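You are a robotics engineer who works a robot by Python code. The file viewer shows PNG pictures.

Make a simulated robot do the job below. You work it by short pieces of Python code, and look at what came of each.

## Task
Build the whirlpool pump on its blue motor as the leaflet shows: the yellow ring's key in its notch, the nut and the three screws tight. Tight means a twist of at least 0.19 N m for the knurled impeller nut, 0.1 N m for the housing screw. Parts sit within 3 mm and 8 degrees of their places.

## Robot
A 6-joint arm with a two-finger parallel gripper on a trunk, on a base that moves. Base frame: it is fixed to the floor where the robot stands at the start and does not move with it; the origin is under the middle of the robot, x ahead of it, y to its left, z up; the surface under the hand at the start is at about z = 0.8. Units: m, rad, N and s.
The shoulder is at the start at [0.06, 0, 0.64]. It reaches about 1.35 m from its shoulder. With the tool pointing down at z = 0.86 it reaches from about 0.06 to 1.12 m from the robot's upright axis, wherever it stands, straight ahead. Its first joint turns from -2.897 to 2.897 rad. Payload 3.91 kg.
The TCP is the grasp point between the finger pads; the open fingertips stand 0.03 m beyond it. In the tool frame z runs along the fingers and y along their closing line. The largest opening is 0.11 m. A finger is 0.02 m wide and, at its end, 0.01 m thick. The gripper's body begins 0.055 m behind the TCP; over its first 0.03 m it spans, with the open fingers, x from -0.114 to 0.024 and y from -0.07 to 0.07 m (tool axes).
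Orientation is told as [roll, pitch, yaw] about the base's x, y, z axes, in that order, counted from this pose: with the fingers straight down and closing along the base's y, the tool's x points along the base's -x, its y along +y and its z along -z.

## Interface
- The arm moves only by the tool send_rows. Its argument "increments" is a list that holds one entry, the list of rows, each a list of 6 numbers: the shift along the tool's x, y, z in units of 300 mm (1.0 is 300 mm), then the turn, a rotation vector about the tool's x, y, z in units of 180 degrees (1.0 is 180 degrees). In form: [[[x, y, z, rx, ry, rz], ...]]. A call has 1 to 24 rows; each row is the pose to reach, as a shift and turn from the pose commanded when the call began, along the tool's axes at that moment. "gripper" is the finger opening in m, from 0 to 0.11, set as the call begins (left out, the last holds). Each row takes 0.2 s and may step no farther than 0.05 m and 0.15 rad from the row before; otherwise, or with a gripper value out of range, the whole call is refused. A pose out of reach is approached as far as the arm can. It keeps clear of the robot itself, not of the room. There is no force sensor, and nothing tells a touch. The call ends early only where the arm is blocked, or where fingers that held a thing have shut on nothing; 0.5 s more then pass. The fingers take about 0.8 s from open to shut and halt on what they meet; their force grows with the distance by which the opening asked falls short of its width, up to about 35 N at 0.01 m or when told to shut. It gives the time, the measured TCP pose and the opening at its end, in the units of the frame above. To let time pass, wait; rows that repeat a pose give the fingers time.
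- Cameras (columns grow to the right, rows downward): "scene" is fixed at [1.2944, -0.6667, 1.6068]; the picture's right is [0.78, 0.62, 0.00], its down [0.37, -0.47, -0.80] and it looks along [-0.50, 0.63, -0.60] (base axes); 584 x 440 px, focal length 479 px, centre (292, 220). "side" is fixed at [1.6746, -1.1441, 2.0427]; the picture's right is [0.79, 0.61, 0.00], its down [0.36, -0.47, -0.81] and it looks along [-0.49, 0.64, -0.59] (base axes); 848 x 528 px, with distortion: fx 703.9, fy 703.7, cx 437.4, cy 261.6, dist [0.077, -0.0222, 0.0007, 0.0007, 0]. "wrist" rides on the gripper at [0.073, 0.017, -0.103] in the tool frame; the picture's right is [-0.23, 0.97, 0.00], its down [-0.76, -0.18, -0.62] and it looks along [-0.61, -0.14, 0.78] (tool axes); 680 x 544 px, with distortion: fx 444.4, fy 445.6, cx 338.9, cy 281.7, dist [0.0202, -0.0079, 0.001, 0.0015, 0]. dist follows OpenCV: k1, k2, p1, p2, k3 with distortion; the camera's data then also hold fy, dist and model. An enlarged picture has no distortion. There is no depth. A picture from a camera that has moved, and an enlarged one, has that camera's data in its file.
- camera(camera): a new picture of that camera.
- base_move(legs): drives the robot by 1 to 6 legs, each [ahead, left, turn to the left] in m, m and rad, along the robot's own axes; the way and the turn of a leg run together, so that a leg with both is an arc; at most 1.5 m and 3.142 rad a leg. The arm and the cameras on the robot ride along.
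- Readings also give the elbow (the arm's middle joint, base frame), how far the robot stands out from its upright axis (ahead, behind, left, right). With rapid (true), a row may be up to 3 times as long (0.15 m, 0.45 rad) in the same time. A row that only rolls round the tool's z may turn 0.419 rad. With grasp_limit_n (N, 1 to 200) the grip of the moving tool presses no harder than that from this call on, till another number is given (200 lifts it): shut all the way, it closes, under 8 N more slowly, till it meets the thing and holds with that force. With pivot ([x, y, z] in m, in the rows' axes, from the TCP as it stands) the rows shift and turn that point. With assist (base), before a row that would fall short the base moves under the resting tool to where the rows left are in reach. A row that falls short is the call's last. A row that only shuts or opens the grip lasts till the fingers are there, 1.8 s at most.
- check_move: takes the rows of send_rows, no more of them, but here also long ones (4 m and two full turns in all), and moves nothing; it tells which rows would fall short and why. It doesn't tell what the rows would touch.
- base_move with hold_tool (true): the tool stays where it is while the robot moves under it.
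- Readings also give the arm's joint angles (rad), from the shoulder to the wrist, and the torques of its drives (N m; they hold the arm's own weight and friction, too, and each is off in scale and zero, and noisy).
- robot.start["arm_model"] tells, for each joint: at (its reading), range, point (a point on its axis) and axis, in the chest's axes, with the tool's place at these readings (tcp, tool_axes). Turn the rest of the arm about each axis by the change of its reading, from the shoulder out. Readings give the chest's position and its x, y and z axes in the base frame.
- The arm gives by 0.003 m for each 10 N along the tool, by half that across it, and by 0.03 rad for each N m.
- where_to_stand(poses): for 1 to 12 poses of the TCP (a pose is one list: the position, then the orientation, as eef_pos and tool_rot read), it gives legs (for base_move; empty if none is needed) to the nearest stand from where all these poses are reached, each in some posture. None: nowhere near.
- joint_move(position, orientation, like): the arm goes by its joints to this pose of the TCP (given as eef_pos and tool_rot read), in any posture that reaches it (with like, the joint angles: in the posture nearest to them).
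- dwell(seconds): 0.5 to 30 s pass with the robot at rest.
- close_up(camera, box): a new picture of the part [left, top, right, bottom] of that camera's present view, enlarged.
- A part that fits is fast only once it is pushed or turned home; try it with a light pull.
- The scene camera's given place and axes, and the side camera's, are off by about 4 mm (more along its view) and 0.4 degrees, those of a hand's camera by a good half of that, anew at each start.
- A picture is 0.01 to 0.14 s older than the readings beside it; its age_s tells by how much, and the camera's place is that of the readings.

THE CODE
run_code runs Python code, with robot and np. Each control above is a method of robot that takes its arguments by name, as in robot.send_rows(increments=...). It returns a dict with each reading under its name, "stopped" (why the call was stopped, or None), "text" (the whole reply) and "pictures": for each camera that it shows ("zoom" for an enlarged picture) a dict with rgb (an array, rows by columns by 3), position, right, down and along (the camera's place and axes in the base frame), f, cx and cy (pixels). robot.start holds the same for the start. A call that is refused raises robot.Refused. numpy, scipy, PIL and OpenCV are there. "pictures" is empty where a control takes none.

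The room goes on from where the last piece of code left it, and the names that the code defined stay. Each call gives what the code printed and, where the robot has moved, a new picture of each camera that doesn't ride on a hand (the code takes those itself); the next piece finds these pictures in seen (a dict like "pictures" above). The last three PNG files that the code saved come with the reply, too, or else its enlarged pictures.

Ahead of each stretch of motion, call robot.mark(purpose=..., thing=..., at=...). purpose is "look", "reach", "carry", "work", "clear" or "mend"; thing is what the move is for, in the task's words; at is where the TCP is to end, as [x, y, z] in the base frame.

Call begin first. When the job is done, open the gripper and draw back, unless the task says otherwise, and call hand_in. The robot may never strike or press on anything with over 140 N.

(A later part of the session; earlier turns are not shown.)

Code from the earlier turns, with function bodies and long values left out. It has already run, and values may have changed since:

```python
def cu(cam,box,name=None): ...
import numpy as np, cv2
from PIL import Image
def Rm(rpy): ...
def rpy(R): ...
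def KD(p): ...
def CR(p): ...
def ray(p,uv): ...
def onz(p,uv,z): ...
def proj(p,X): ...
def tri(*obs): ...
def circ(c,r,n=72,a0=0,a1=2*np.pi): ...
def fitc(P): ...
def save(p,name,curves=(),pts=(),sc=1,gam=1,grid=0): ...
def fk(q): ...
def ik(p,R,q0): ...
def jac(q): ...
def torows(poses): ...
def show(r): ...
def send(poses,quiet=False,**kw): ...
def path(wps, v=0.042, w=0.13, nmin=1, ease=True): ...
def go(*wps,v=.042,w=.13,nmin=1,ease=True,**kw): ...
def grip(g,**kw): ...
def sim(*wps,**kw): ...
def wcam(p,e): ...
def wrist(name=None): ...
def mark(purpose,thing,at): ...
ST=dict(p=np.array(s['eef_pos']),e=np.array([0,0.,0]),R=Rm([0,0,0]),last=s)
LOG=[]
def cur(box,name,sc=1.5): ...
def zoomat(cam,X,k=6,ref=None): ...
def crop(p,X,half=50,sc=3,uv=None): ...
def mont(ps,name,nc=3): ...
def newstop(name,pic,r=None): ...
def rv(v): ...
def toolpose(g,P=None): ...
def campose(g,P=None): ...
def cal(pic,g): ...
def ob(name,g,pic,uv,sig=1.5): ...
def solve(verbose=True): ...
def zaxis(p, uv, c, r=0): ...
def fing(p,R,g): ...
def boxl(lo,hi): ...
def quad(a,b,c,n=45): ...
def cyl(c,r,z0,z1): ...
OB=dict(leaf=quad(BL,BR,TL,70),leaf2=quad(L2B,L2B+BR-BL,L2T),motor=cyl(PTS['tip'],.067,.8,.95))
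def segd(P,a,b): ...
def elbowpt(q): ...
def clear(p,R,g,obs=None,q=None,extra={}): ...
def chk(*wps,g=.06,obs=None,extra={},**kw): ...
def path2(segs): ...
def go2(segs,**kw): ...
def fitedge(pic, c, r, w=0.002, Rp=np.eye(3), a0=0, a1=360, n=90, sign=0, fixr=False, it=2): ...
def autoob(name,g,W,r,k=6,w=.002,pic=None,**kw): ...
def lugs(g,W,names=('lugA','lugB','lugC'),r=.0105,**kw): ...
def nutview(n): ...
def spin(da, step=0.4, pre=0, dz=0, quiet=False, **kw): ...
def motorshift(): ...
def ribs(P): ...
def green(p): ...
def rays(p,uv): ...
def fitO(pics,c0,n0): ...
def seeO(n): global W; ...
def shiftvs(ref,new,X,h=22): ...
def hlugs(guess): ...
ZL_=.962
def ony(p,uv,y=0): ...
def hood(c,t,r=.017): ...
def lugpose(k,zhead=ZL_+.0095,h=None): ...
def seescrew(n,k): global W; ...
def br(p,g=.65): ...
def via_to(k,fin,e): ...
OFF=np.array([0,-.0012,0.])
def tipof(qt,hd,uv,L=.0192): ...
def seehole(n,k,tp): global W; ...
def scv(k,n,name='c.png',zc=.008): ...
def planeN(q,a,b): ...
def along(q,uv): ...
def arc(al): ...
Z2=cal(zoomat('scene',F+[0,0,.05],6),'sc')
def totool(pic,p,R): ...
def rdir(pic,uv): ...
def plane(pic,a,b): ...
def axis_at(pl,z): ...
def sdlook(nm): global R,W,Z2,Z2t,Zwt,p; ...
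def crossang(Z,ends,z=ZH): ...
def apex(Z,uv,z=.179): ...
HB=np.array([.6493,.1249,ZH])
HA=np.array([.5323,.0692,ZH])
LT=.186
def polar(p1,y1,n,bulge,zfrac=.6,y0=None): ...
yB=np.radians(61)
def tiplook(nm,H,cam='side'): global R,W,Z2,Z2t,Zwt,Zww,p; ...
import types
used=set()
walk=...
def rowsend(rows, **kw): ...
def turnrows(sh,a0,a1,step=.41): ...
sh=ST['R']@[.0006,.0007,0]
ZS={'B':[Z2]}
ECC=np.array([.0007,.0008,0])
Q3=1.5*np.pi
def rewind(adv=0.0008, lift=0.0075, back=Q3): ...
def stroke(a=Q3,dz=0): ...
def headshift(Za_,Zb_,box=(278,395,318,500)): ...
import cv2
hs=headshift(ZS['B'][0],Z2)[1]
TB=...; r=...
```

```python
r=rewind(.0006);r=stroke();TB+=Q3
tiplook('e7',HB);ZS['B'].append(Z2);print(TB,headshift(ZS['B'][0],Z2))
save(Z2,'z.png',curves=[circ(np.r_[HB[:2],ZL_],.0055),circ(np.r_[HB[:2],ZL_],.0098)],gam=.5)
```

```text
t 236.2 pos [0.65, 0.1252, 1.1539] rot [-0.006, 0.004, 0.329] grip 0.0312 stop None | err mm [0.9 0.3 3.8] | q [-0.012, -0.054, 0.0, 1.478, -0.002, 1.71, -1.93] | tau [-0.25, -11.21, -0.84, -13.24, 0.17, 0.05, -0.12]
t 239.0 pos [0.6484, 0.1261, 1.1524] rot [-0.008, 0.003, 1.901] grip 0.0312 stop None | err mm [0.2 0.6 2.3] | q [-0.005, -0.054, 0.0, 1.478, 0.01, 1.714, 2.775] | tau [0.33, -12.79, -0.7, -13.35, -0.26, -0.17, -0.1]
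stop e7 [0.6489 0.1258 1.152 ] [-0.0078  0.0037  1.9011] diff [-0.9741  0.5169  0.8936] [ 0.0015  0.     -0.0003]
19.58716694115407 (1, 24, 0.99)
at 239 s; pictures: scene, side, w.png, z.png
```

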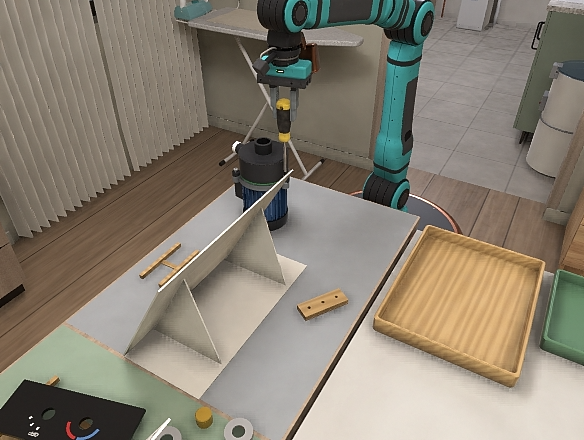

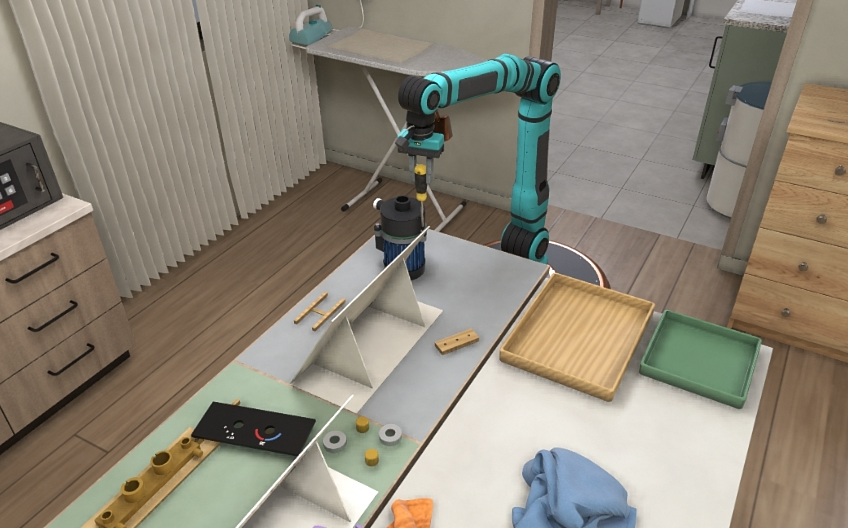

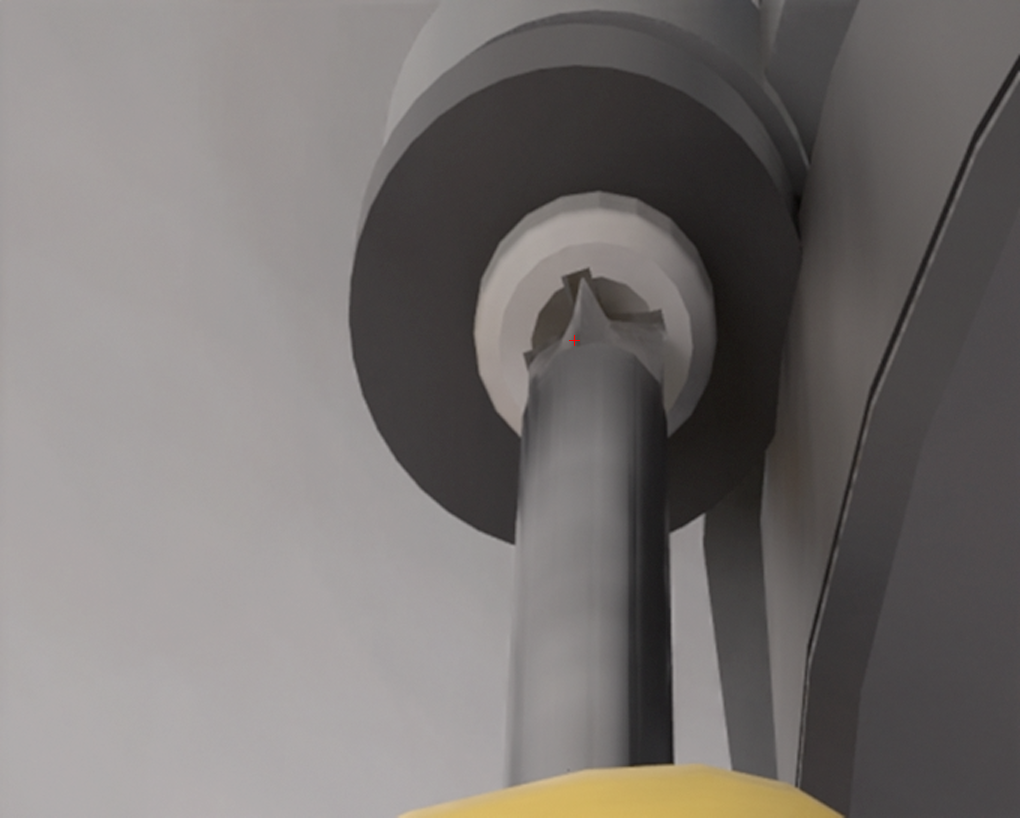

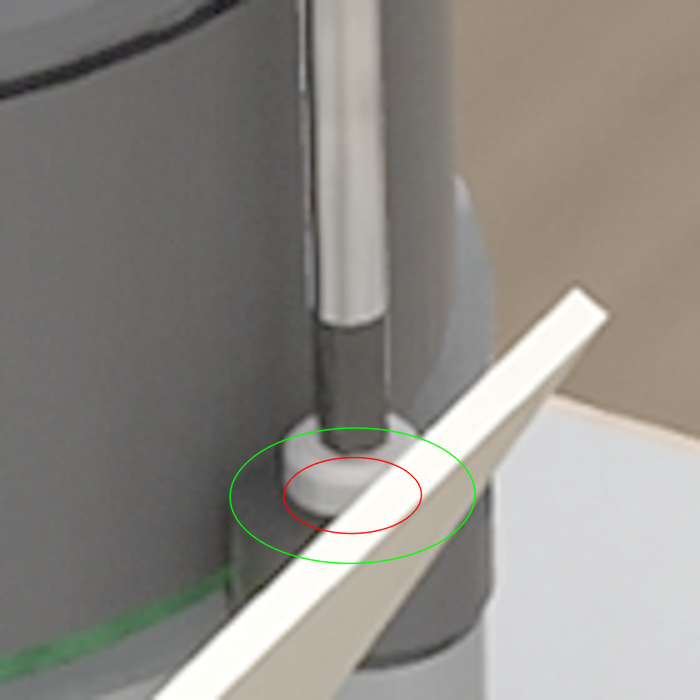

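```python
r=rewind(.001);r=stroke();TB+=Q3
tiplook('e8',HB);ZS['B'].append(Z2);print(TB,headshift(ZS['B'][0],Z2))
save(Z2,'z.png',curves=[circ(np.r_[HB[:2],ZL_],.0055),circ(np.r_[HB[:2],ZL_],.0098)],gam=.5)
ZA0=crop(cal(zoomat('scene',HA+[0,0,.01],7),'sc'),HA+[0,0,.005],50,7);ZA1=crop(cal(zoomat('side',HA+[0,0,.01],7),'sd'),HA+[0,0,.005],70,5)
save(ZA1,'a.png',curves=[circ(np.r_[HA[:2],ZL_],.0055),circ(np.r_[HA[:2],ZL_],.0105)],gam=.5)
print([k for k in robot.camera(camera='wrist').keys()])
```

```text
t 242.4 pos [0.6482, 0.1258, 1.1524] rot [-0.007, -0.006, 0.326] grip 0.0312 stop None | err mm [-0.9  0.9  3.3] | q [-0.005, -0.054, 0.0, 1.48, 0.007, 1.709, -1.934] | tau [0.18, -10.33, -0.75, -11.43, -0.09, -0.08, -0.05]
t 245.3 pos [0.6476, 0.1249, 1.1526] rot [-0.008, 0.004, 1.903] grip 0.0312 stop None | err mm [-0.6 -0.6  3.5] | q [-0.005, -0.054, 0.0, 1.48, 0.009, 1.714, 2.773] | tau [0.58, -12.35, -0.73, -13.73, -0.57, -0.24, -0.11]
stop e8 [0.6485 0.1257 1.1523] [-0.0084  0.0037  1.903 ] diff [-1.7188 -1.5242  0.6881] [-0.0009  0.0005 -0.0001]
24.29955592153876 (1, 31, 0.98)
['stopped', 'text', 'taken', 'pictures']
at 245 s; pictures: scene, side, w.png, z.png, a.png
```

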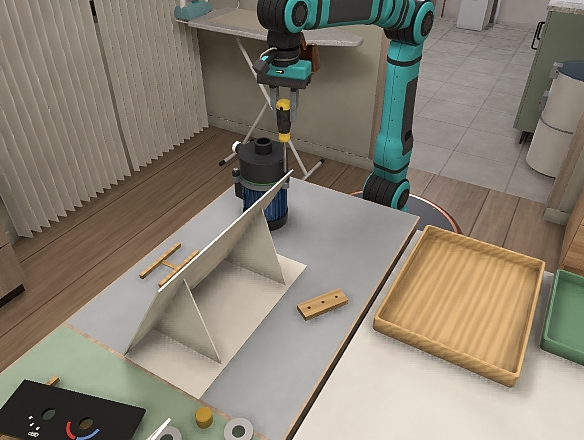

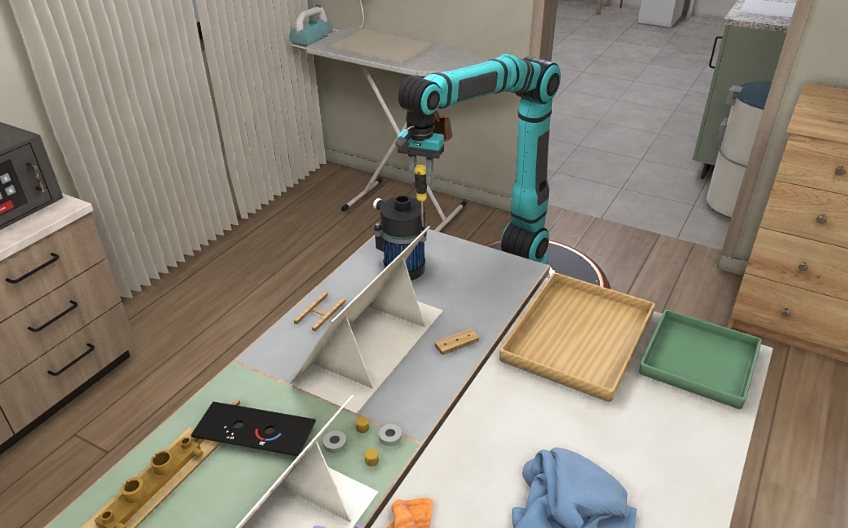

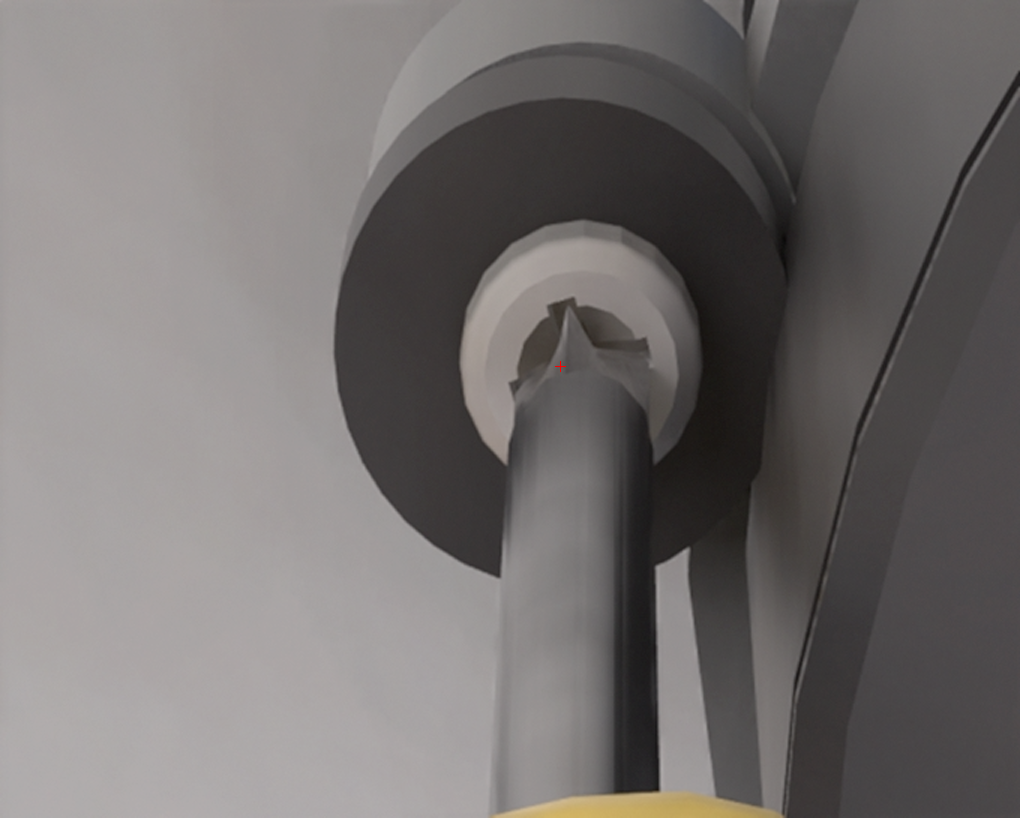

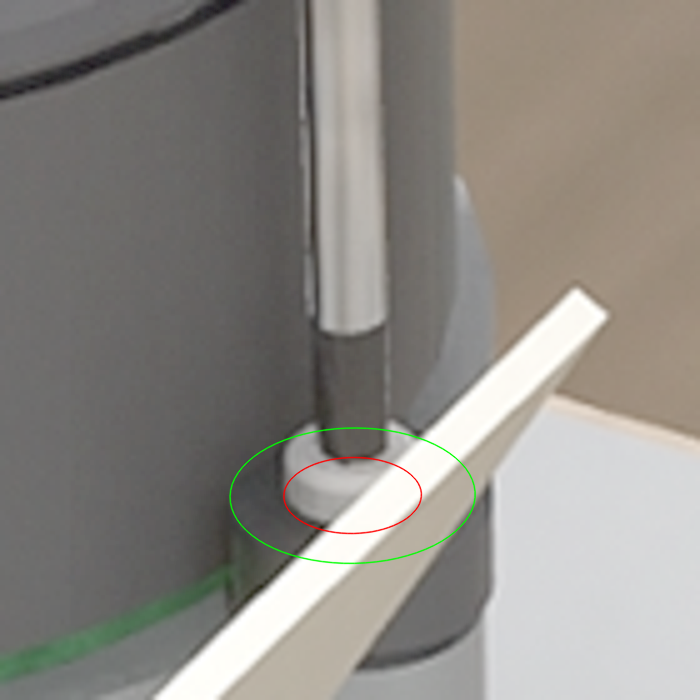

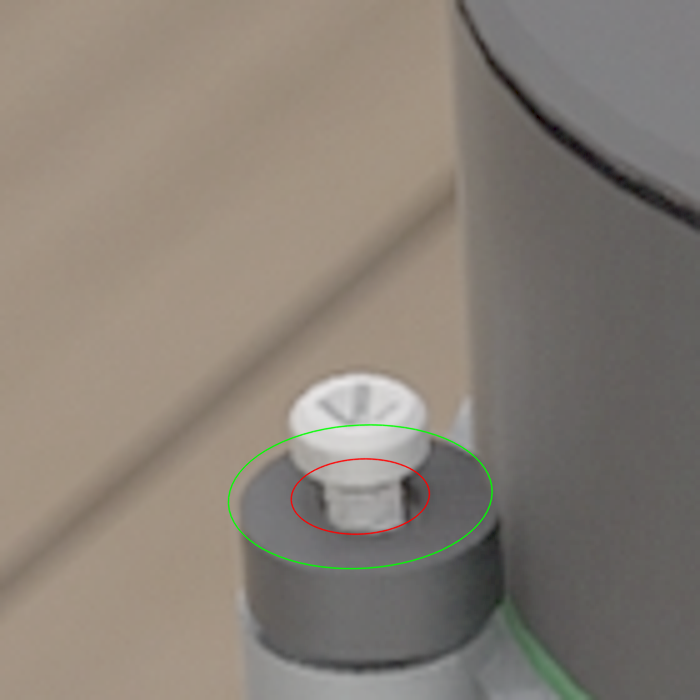

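```python
r=rewind(.0008);r=stroke();TB+=Q3
tiplook('e9',HB);ZS['B'].append(Z2);print(TB,TB/2/np.pi,headshift(ZS['B'][0],Z2))
save(Z2,'z.png',curves=[circ(np.r_[HB[:2],ZL_],.0055),circ(np.r_[HB[:2],ZL_],.0098)],gam=.5)
```

```text
t 248.7 pos [0.6498, 0.1252, 1.1516] rot [-0.004, 0.001, 0.327] grip 0.0312 stop None | err mm [0.7 0.3 3.3] | q [-0.01, -0.054, 0.0, 1.48, -0.002, 1.709, -1.929] | tau [-0.92, -10.62, -0.82, -11.73, 0.2, -0.17, -0.04]
t 251.7 pos [0.648, 0.125, 1.1507] rot [-0.007, 0.0, 1.9] grip 0.0312 stop None | err mm [-0.2 -0.5  2.4] | q [-0.005, -0.052, 0.0, 1.48, 0.007, 1.716, 2.777] | tau [0.37, -11.93, -0.88, -13.9, -0.43, -0.25, -0.06]
stop e9 [0.6483 0.125  1.1507] [-0.0074  0.0001  1.9005] diff [-0.6795  0.09   -0.0217] [-0.0001  0.0008 -0.001 ]
29.01194490192345 4.6173944398508295 (1, 39, 0.97)
at 252 s; pictures: scene, side, w.png, z.png
```

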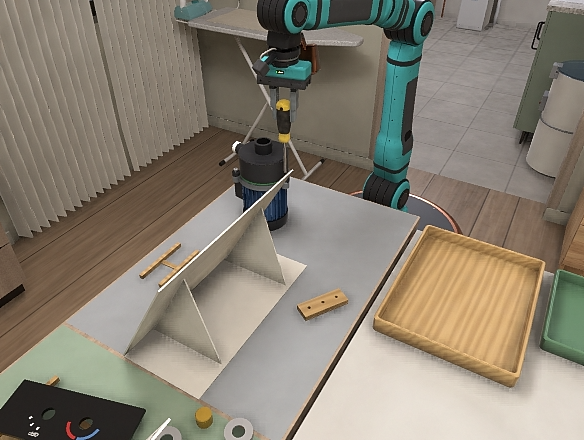

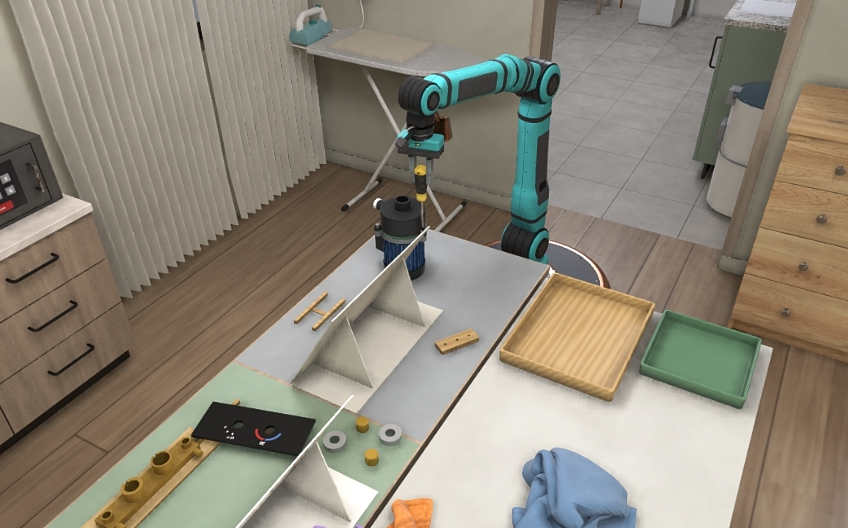

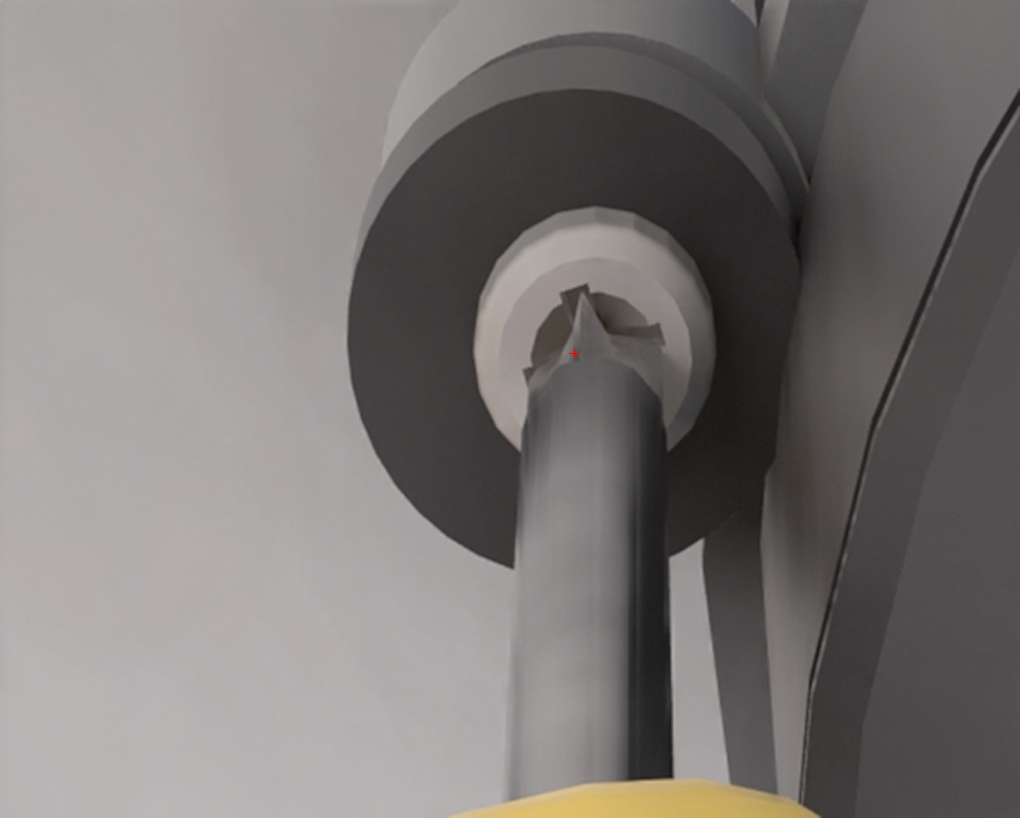

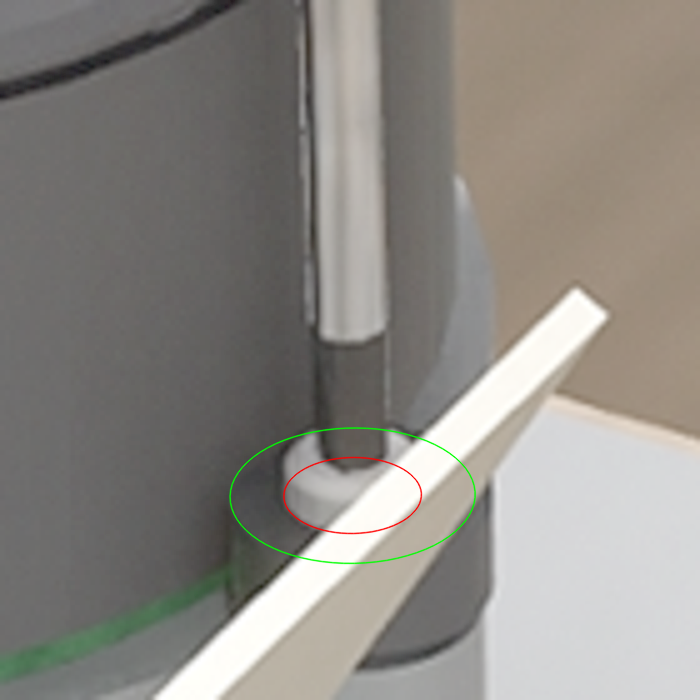

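```python
def tq(r): 
    return [v for k,v in r.items() if 'torque' in k.lower()][0][6]
r=rewind(.003);r=stroke(1.6);TB+=1.6
n=0
while tq(r)<0.0 and not r['stopped'] and n<3:
    r=rowsend([(0,0,0,.2),(0,0,0,.4)]);TB+=.4;n+=1
tiplook('e10',HB);ZS['B'].append(Z2);print(TB,TB/2/np.pi,headshift(ZS['B'][0],Z2))
```

```text
t 255.0 pos [0.6494, 0.1255, 1.1515] rot [-0.009, -0.003, 0.326] grip 0.0312 stop None | err mm [0.3 0.6 6.2] | q [-0.007, -0.056, 0.0, 1.484, 0.003, 1.705, -1.932] | tau [-0.19, -9.54, -0.73, -10.89, 0.06, 0.03, -0.04]
t 256.8 pos [0.6491, 0.1253, 1.1513] rot [-0.001, -0.001, -1.272] grip 0.0312 stop None | err mm [ 0.9 -0.2  6. ] | q [-0.007, -0.054, 0.0, 1.482, 0.0, 1.71, -0.333] | tau [-0.24, -9.14, -0.79, -10.31, -0.3, -0.38, -0.12]
t 257.7 pos [0.6481, 0.1248, 1.1519] rot [0.005, 0.005, -1.672] grip 0.0312 stop None | err mm [-0.1 -0.7  6.6] | q [-0.007, -0.052, 0.0, 1.48, 0.003, 1.714, 0.065] | tau [0.06, -9.49, -0.72, -10.53, 0.0, -0.45, -0.13]
t 258.6 pos [0.6482, 0.1243, 1.1518] rot [0.0, 0.008, -2.07] grip 0.0312 stop None | err mm [ 0.  -1.2  6.5] | q [-0.005, -0.049, 0.0, 1.478, 0.003, 1.717, 0.463] | tau [0.34, -9.1, -0.74, -10.61, -0.4, -0.64, -0.19]
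t 259.4 pos [0.6484, 0.1249, 1.1518] rot [-0.004, 0.002, -2.468] grip 0.0312 stop None | err mm [ 0.2 -0.6  6.5] | q [-0.009, -0.051, 0.0, 1.478, 0.0, 1.717, 0.866] | tau [-0.04, -10.12, -0.63, -11.7, -0.14, -0.41, -0.1]
stop e10 [0.6485 0.1245 1.1512] [-0.0041  0.0028 -2.4687] diff [-0.2163  0.7884  1.1895] [-0.0012  0.0011  0.0013]
31.811944901923447 5.063028280508136 (0, 42, 0.95)
at 259 s; pictures: scene, side, w.png, z.png
```

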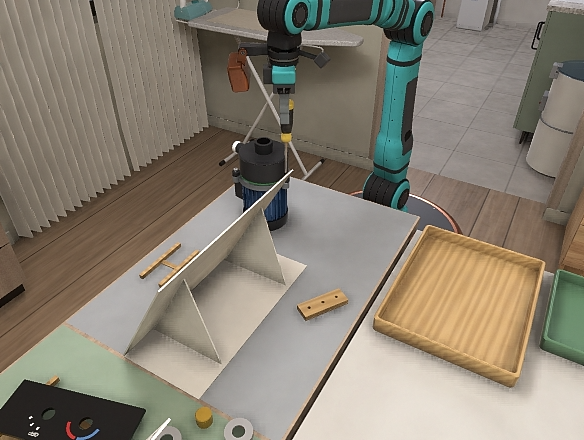

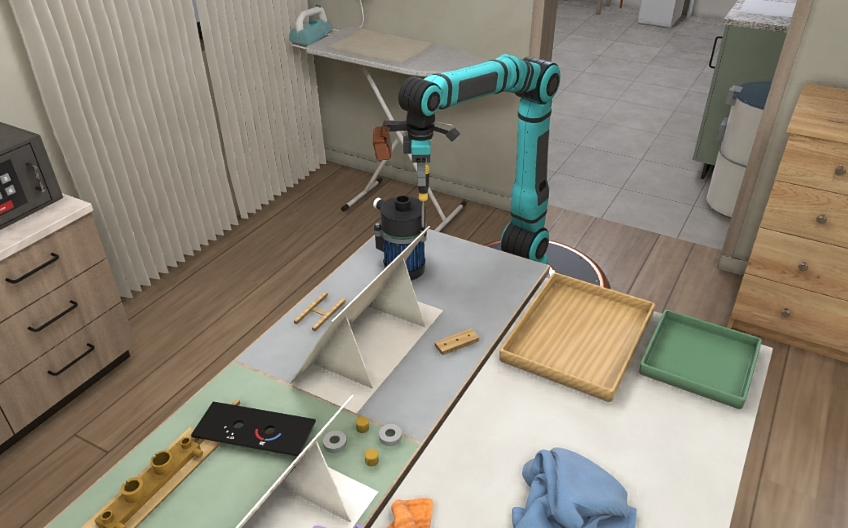

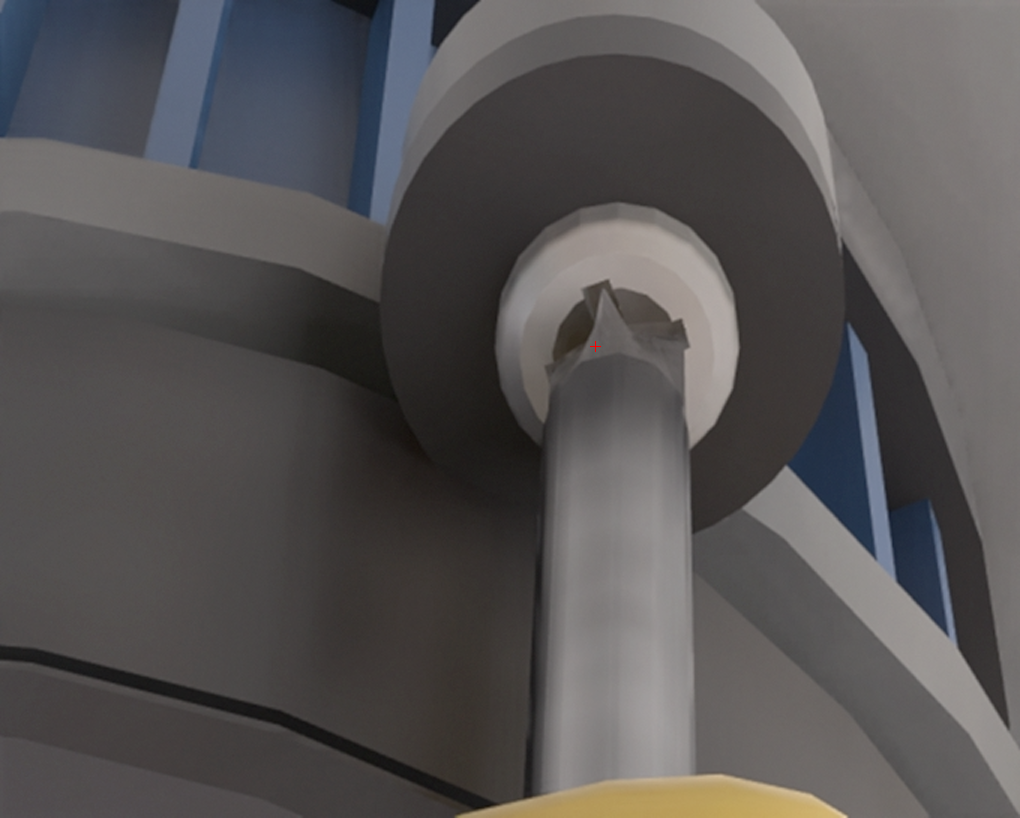

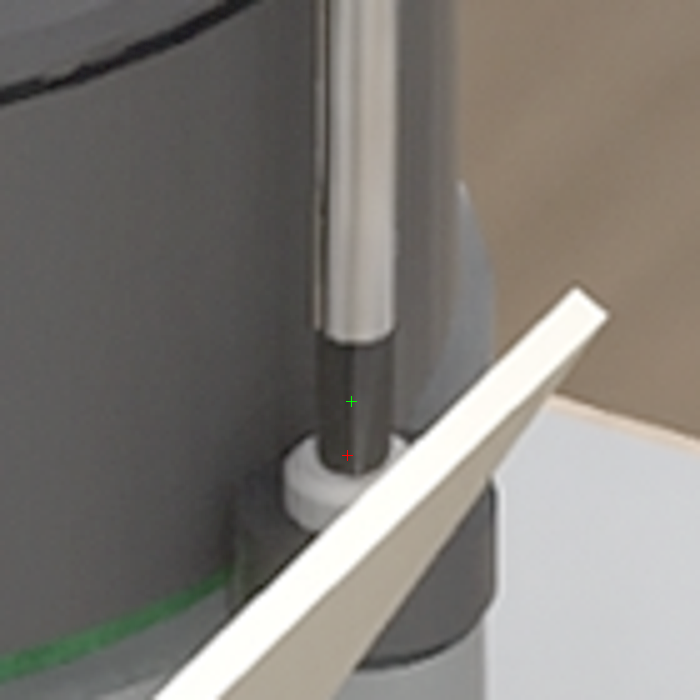

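```python
n=0
while tq(r)<0.0 and not r['stopped'] and n<3:
    r=rowsend([(0,0,0,.2)]);TB+=.2;n+=1
tiplook('e11',HB);ZS['B'].append(Z2);print(TB,TB/2/np.pi,headshift(ZS['B'][0],Z2))
```

```text
t 260.2 pos [0.6483, 0.1254, 1.1517] rot [-0.002, 0.005, -2.67] grip 0.0312 stop None | err mm [ 0.1 -0.1  6.4] | q [-0.009, -0.052, 0.0, 1.482, 0.002, 1.714, 1.065] | tau [-0.29, -10.63, -0.7, -11.25, -0.22, -0.53, -0.06]
t 260.8 pos [0.6476, 0.1264, 1.1519] rot [0.0, 0.008, -2.875] grip 0.0312 stop None | err mm [-0.6  0.9  6.6] | q [-0.005, -0.052, 0.0, 1.482, 0.005, 1.712, 1.267] | tau [-0.09, -10.05, -0.79, -11.64, -0.44, -0.18, -0.06]
t 261.6 pos [0.6481, 0.126, 1.1505] rot [0.0, 0.001, -3.072] grip 0.0312 stop None | err mm [-0.1  0.5  5.2] | q [-0.009, -0.054, 0.0, 1.484, 0.002, 1.71, 1.466] | tau [-0.37, -10.8, -0.83, -10.91, -0.36, -0.41, -0.1]
stop e11 [0.6487 0.1257 1.1501] [ 0.0001  0.0013 -3.0713] diff [-1.141   0.6258  0.8175] [ 0.0001  0.0006 -0.0015]
32.411944901923455 5.158521246363275 (0, 43, 0.93)
at 262 s; pictures: scene, side, w.png, z.png
```

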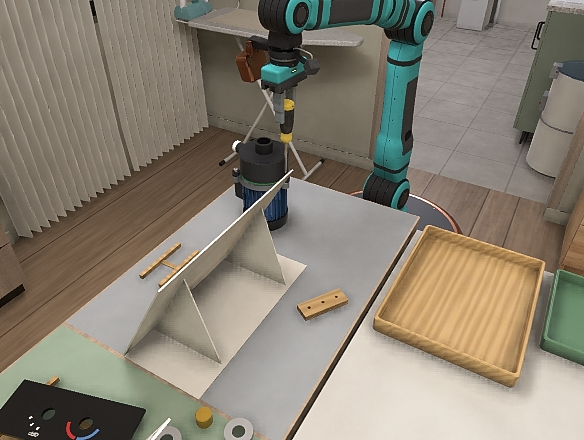

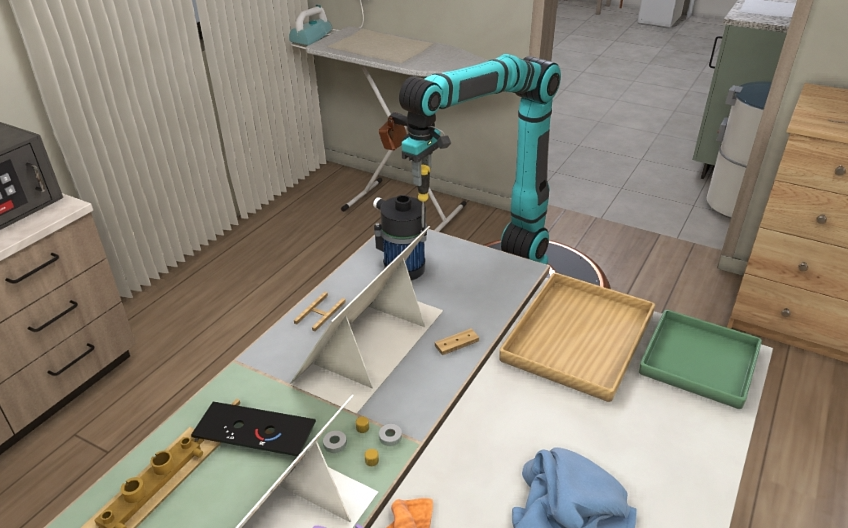

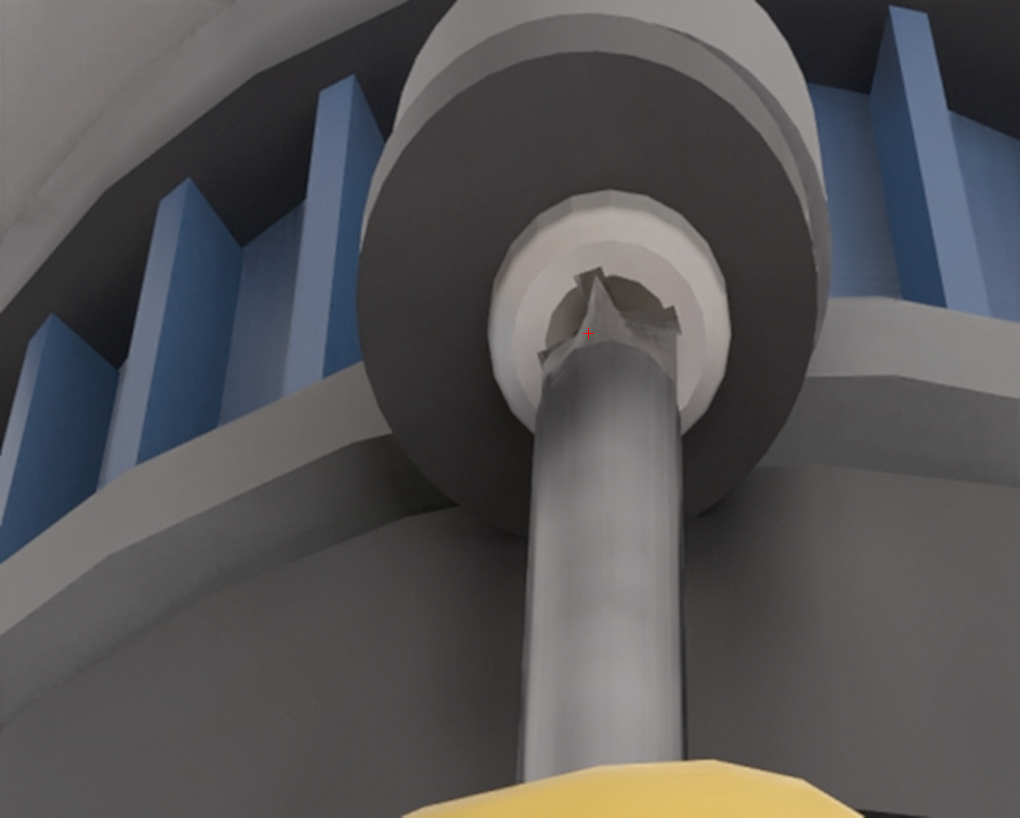

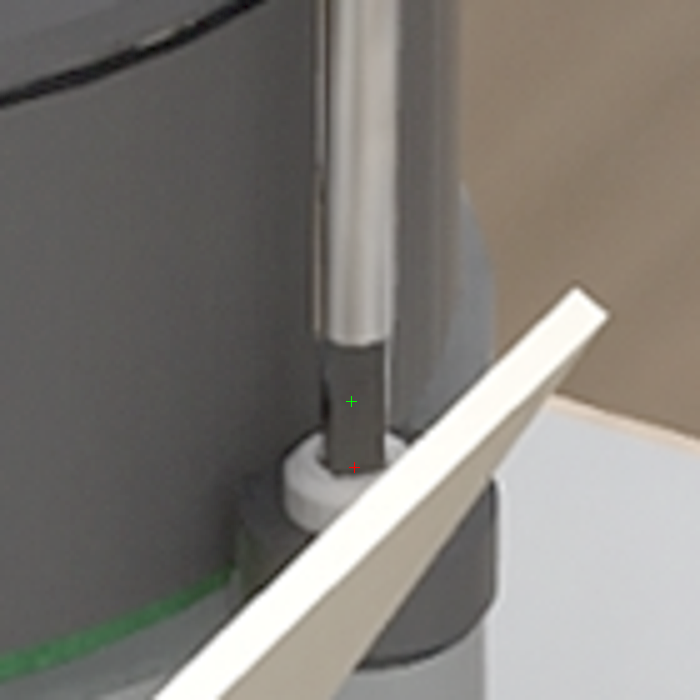

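```python
ZA2=crop(cal(zoomat('side',HA+[0,0,.01],7),'sd'),HA+[0,0,.005],70,5)
def g5(p): return (255*(p['rgb']/255.)**.5).astype(np.uint8)
Image.fromarray(np.hstack([g5(ZA1),g5(ZA2)])).save('a.png')
Image.fromarray(np.hstack([g5(ZS['B'][-3]),g5(ZS['B'][-1])])).save('b.png')
print(headshift(ZA1,ZA2,(230,500,330,620)),headshift(ZA1,ZA2,(440,20,650,200)),headshift(ZA1,ZA2,(280,360,440,450)))
print(headshift(ZS['B'][-3],ZS['B'][-1],(20,20,250,120)),headshift(ZS['B'][-3],ZS['B'][-1],(420,470,520,630)))
```

```text
(4, -15, 0.95) (10, -15, 0.98) (0, 0, 0.98)
(9, 6, 0.94) (5, -5, 0.99)
at 262 s; pictures: a.png, b.png
```

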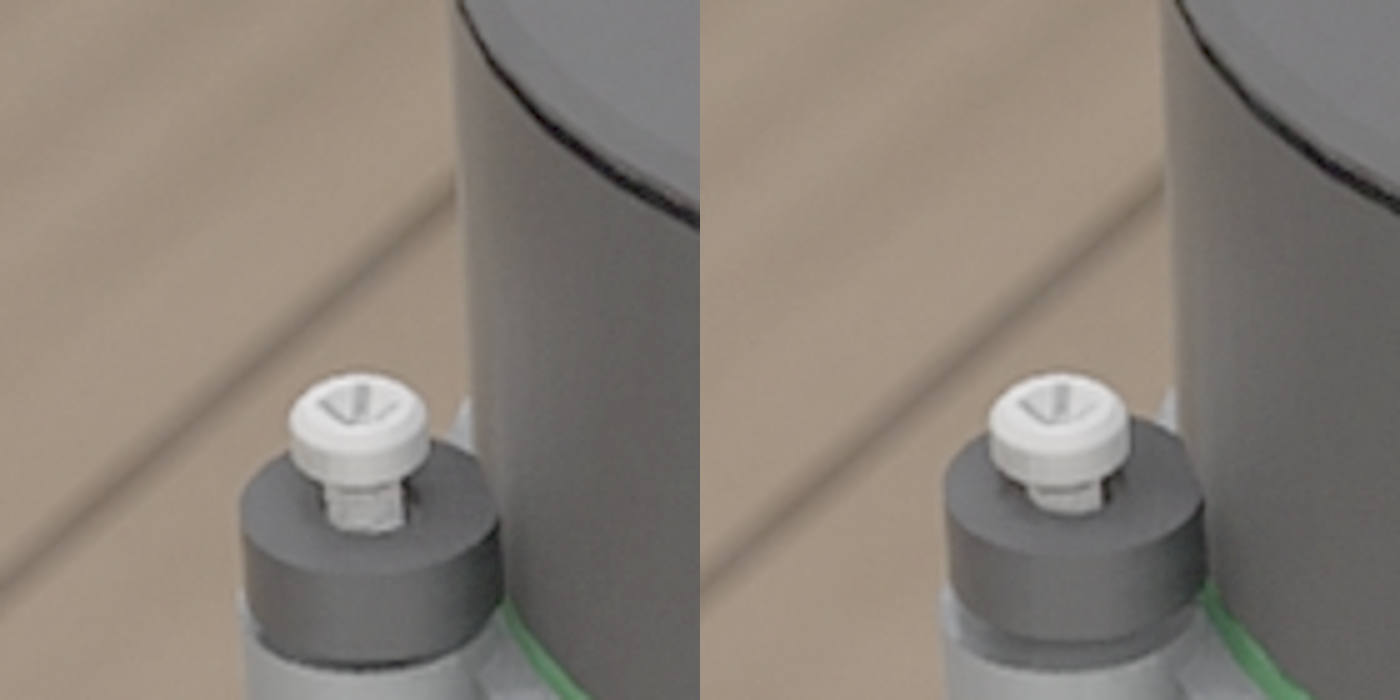

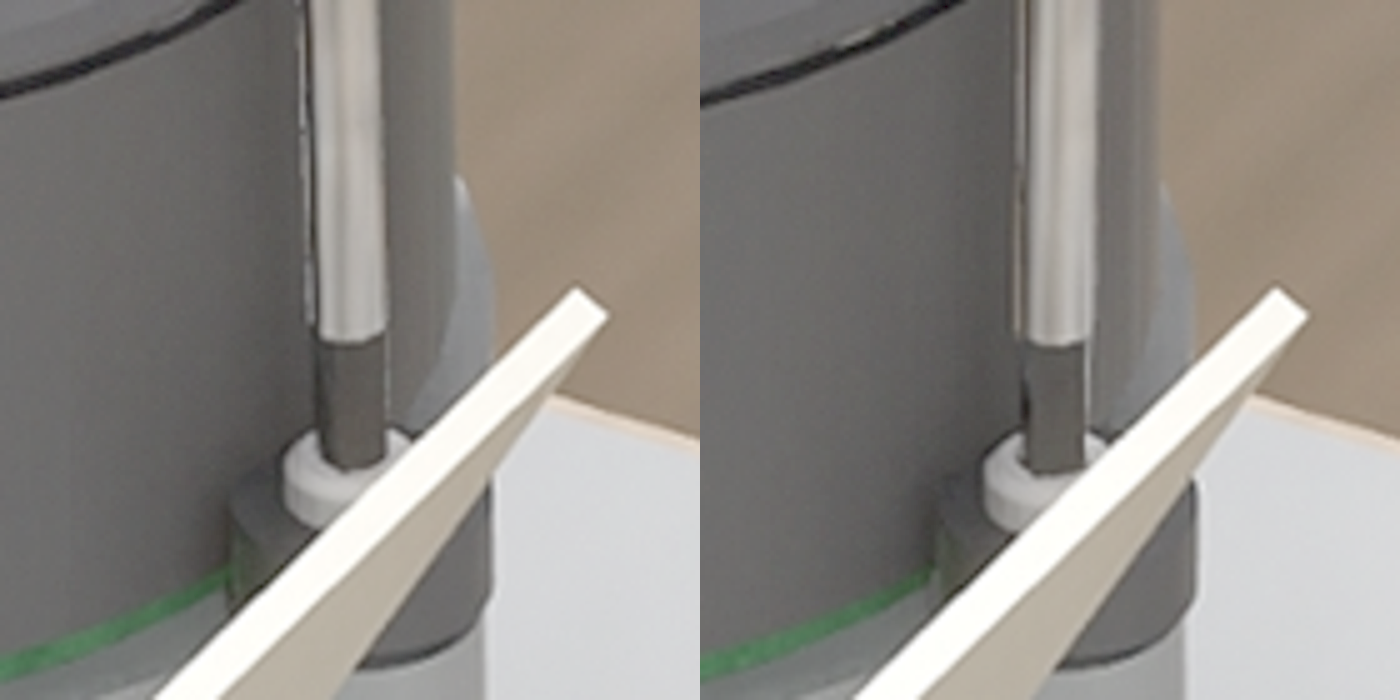

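```python
def toscrew(H,yaw,n=14,above=.006,bulge=.014,lift=.016,over=0):
    Rn=Rm([0,0,yaw]);pt=H+[0,0,LT+above]-OFF-Rn@ECC
    p_,R_=ST['p'].copy(),ST['R']
    P=[(p_+[0,0,lift*.6],R_),(p_+[0,0,lift],R_)]
    ST['p']=p_+[0,0,lift];P2=polar(pt,yaw,n,bulge,zfrac=.4);ST['p']=p_
    y0=ST['e'][2]
    for i,(pp,RR) in enumerate(P2):
        t=(i+1)/n;s=.5*t+.5*t*t*(3-2*t)
        P.append((pp+[0,0,over*min(1,np.sin(np.pi*t)*1.3)],Rm([0,0,y0+(yaw-y0)*s])))
    q=np.array(ST['last']['joint angles']);cl=[]
    for pp,RR in P: q,er=ik(pp,RR,q)
    print('q end',q.round(2));return P,pt
yA=np.radians(34)
P,pt=toscrew(HA,yA)
print(np.array([pp for pp,_ in P]).round(3)-[0,0,LT]);print(ST['e'])
L=np.array(OB['leaf']);print(min(np.linalg.norm(L-(pp-[0,0,s]),axis=1).min() for pp,_ in P for s in (0,.05,.1,.15,.186)))
```

```text
q end [ 0.17  0.07  0.    1.32 -0.    1.74 -2.38]
[[0.648 0.125 0.969]
 [0.648 0.125 0.975]
 [0.65  0.123 0.975]
 [0.651 0.116 0.976]
 [0.652 0.105 0.976]
 [0.649 0.091 0.977]
 [0.642 0.076 0.977]
 [0.63  0.061 0.977]
 [0.614 0.05  0.977]
 [0.595 0.044 0.977]
 [0.576 0.044 0.977]
 [0.559 0.048 0.977]
 [0.547 0.055 0.977]
 [0.539 0.062 0.977]
 [0.534 0.068 0.977]
 [0.533 0.07  0.977]]
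[ 0.     0.    -3.073]
0.06439358519420142
at 262 s; pictures: none, as the robot has not moved
```

```python
yBend=ST['e'][2];pBend=ST['p'].copy()
P,pt=toscrew(HA,yA,n=16,over=.01)
mark('carry','screwdriver',pt)
r=send(P,rapid=True);ST['e']=np.array([0,0,yA])
tiplook('f1',HA);ZS['A']=[Z2]
```

```text
q end [ 0.17  0.07  0.    1.32 -0.    1.74 -2.38]
t 265.6 pos [0.5323, 0.069, 1.1614] rot [0.002, 0.0, 0.59] grip 0.0312 stop None | err mm [-1.  -1.1 -1.6] | q [0.176, 0.07, 0.0, 1.325, 0.0, 1.744, -2.379] | tau [-0.66, -21.68, -0.59, -17.06, -0.11, -0.11, -0.05]
stop f1 [0.5324 0.0688 1.1608] [ 0.0017 -0.0001  0.59  ] diff [-0.2568  0.4933  1.2103] [0.0005 0.0005 0.0001]
at 266 s; pictures: scene, side, w.png, z.png
```

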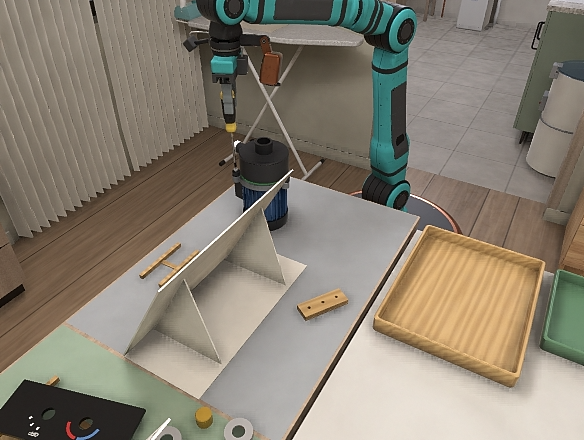

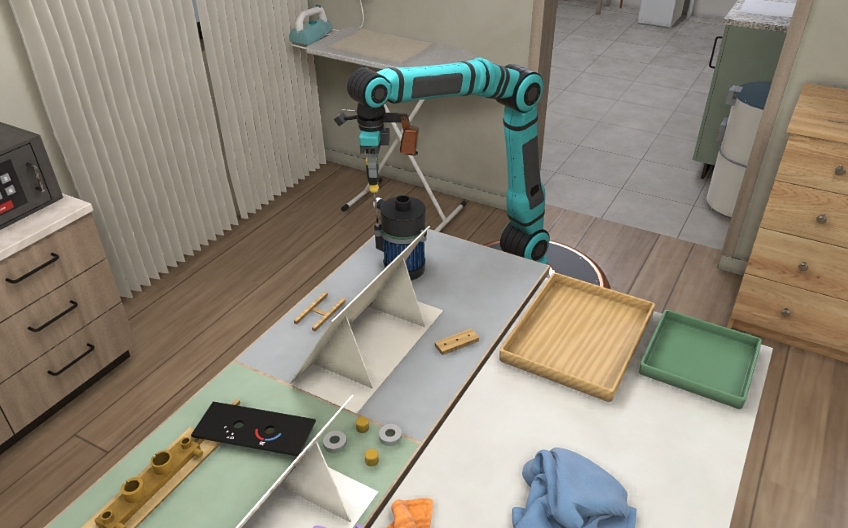

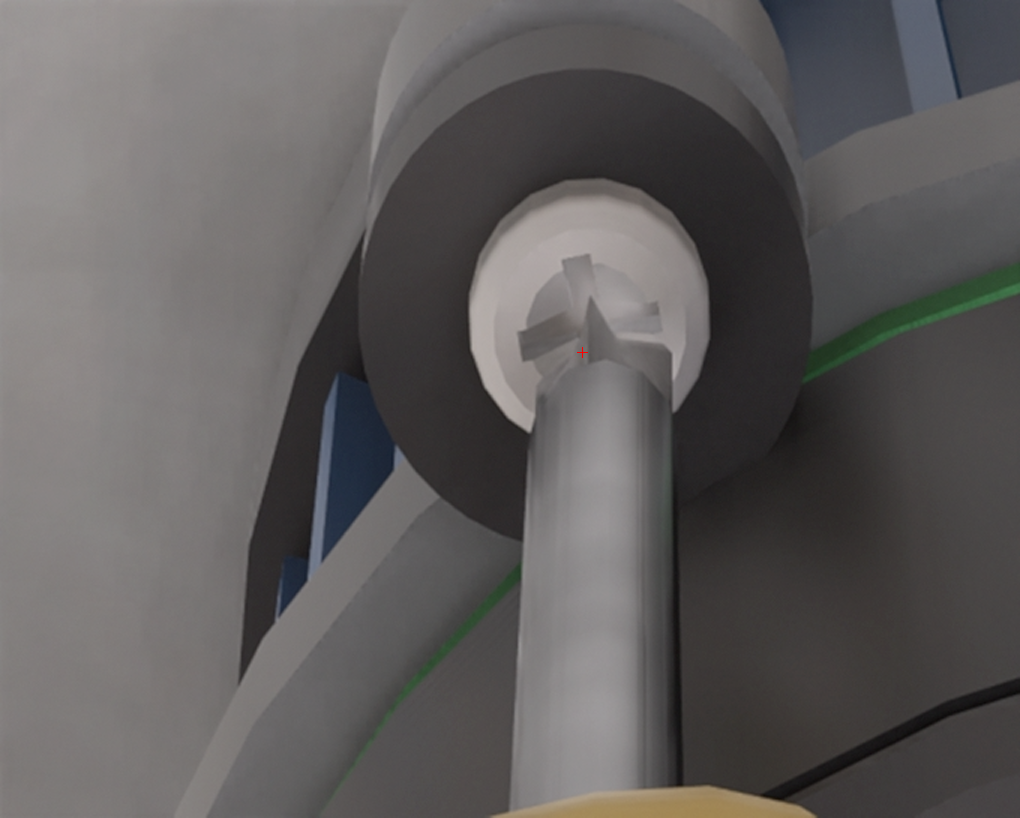

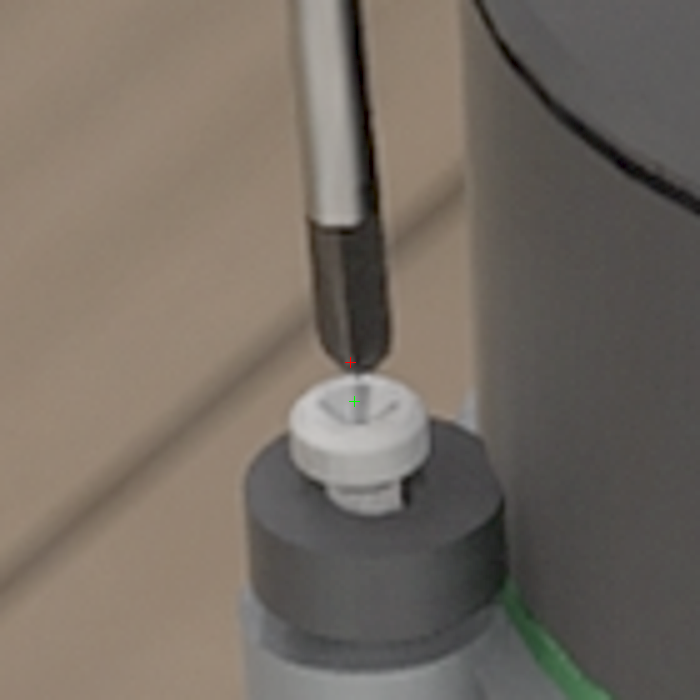

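```python
def enter(corr,zc,a):
    # corr: lateral correction (base), zc: commanded height, a: first stroke
    dz=zc-ST['p'][2];c=np.array(corr,float);sh=c+ST['R']@ECC+[0,0,dz]
    return rowsend([(*(c+[0,0,dz*.45]),0),(*(c+[0,0,dz*.85]),0),(*(c+[0,0,dz]),.02),(*sh,.16)]+(turnrows(sh,.16,a,.417) if a>.16 else []))
mark('work','housing screw',HA+[0,0,LT-.006])
r=enter(ST['R']@[0,-.0005,0],1.1525,5.15);TA=5.15
tiplook('f2',HA);ZS['A'].append(Z2);BA=(280,400,318,490);hs=headshift(ZS['A'][0],Z2,BA);print(TA,hs)
for k in range(3):
    if r['stopped'] or abs(hs[1]-TA/2/np.pi*10.5)>3 or tq(r)>0.02: break
    r=rewind(.0008)
    if r['stopped']: break
    r=stroke();TA+=Q3
    tiplook('f%d'%(3+k),HA);ZS['A'].append(Z2);hs=headshift(ZS['A'][0],Z2,BA);print(TA,TA/2/np.pi,hs)
```

```text
t 269.3 pos [0.5321, 0.0673, 1.1553] rot [-0.003, -0.004, 1.732] grip 0.0312 stop None | err mm [-0.5 -2.7  2.8] | q [0.178, 0.07, 0.0, 1.337, 0.003, 1.735, 2.761] | tau [0.09, -17.12, -0.77, -13.18, -0.09, -0.17, -0.07]
stop f2 [0.5325 0.0681 1.1549] [-0.0039 -0.0036  1.7319] diff [-0.8111 -1.5855  0.7829] [0.0005 0.0018 0.0003]
5.15 (0, 8, 0.98)
t 272.7 pos [0.5329, 0.0687, 1.1552] rot [0.002, 0.003, 0.156] grip 0.0312 stop None | err mm [-0.5 -0.6  3.5] | q [0.175, 0.07, 0.0, 1.337, -0.002, 1.731, -1.944] | tau [-0.55, -17.62, -0.74, -13.13, 0.32, -0.3, -0.11]
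t 275.7 pos [0.5332, 0.0684, 1.1551] rot [-0.007, -0.002, 1.727] grip 0.0312 stop None | err mm [ 0.6 -1.6  3.4] | q [0.178, 0.07, 0.0, 1.34, 0.005, 1.733, 2.766] | tau [-0.25, -18.68, -0.75, -13.9, -0.49, -0.18, -0.1]
stop f3 [0.5332 0.0684 1.154 ] [-0.0064 -0.0013  1.7266] diff [0.0185 0.0014 2.2602] [ 0.0016 -0.0009  0.0007]
9.86238898038469 1.569647956923261 (1, 16, 0.97)
t 279.0 pos [0.5326, 0.0705, 1.155] rot [-0.006, 0.003, 0.155] grip 0.0312 stop None | err mm [-0.8  1.2  4.1] | q [0.176, 0.065, 0.0, 1.346, 0.002, 1.721, -1.943] | tau [-0.78, -15.21, -0.59, -11.92, -0.03, 0.21, -0.01]
t 281.9 pos [0.5315, 0.0703, 1.153] rot [0.0, 0.001, 1.731] grip 0.0312 stop None | err mm [-1.1  0.3  2.1] | q [0.176, 0.066, 0.0, 1.344, 0.002, 1.728, 2.761] | tau [0.49, -16.94, -0.86, -13.2, -0.3, -0.16, -0.07]
stop f4 [0.5321 0.0703 1.1528] [-0.0003  0.0012  1.7321] diff [-1.1565 -0.0602  0.4887] [ 0.0003  0.0006 -0.0022]
14.57477796076938 2.319647956923261 (2, 25, 0.96)
t 285.3 pos [0.5324, 0.0684, 1.1533] rot [0.0, 0.0, 0.154] grip 0.0312 stop None | err mm [-1.  -0.9  3.2] | q [0.176, 0.068, 0.0, 1.342, 0.0, 1.728, -1.944] | tau [-0.66, -16.22, -0.73, -13.15, 0.04, -0.14, -0.03]
t 288.3 pos [0.5312, 0.0693, 1.1529] rot [-0.008, 0.0, 1.731] grip 0.0312 stop None | err mm [-1.4 -0.7  2.8] | q [0.18, 0.068, 0.0, 1.344, 0.009, 1.73, 2.759] | tau [0.0, -17.36, -0.54, -13.19, -0.18, -0.42, -0.1]
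stop f5 [0.5318 0.069  1.153 ] [-0.0089  0.0003  1.7321] diff [-1.1696  0.6029 -0.2321] [ 0.0002  0.0019 -0.0023]
19.28716694115407 3.069647956923261 (3, 33, 0.95)
at 288 s; pictures: scene, side, w.png, z.png
```

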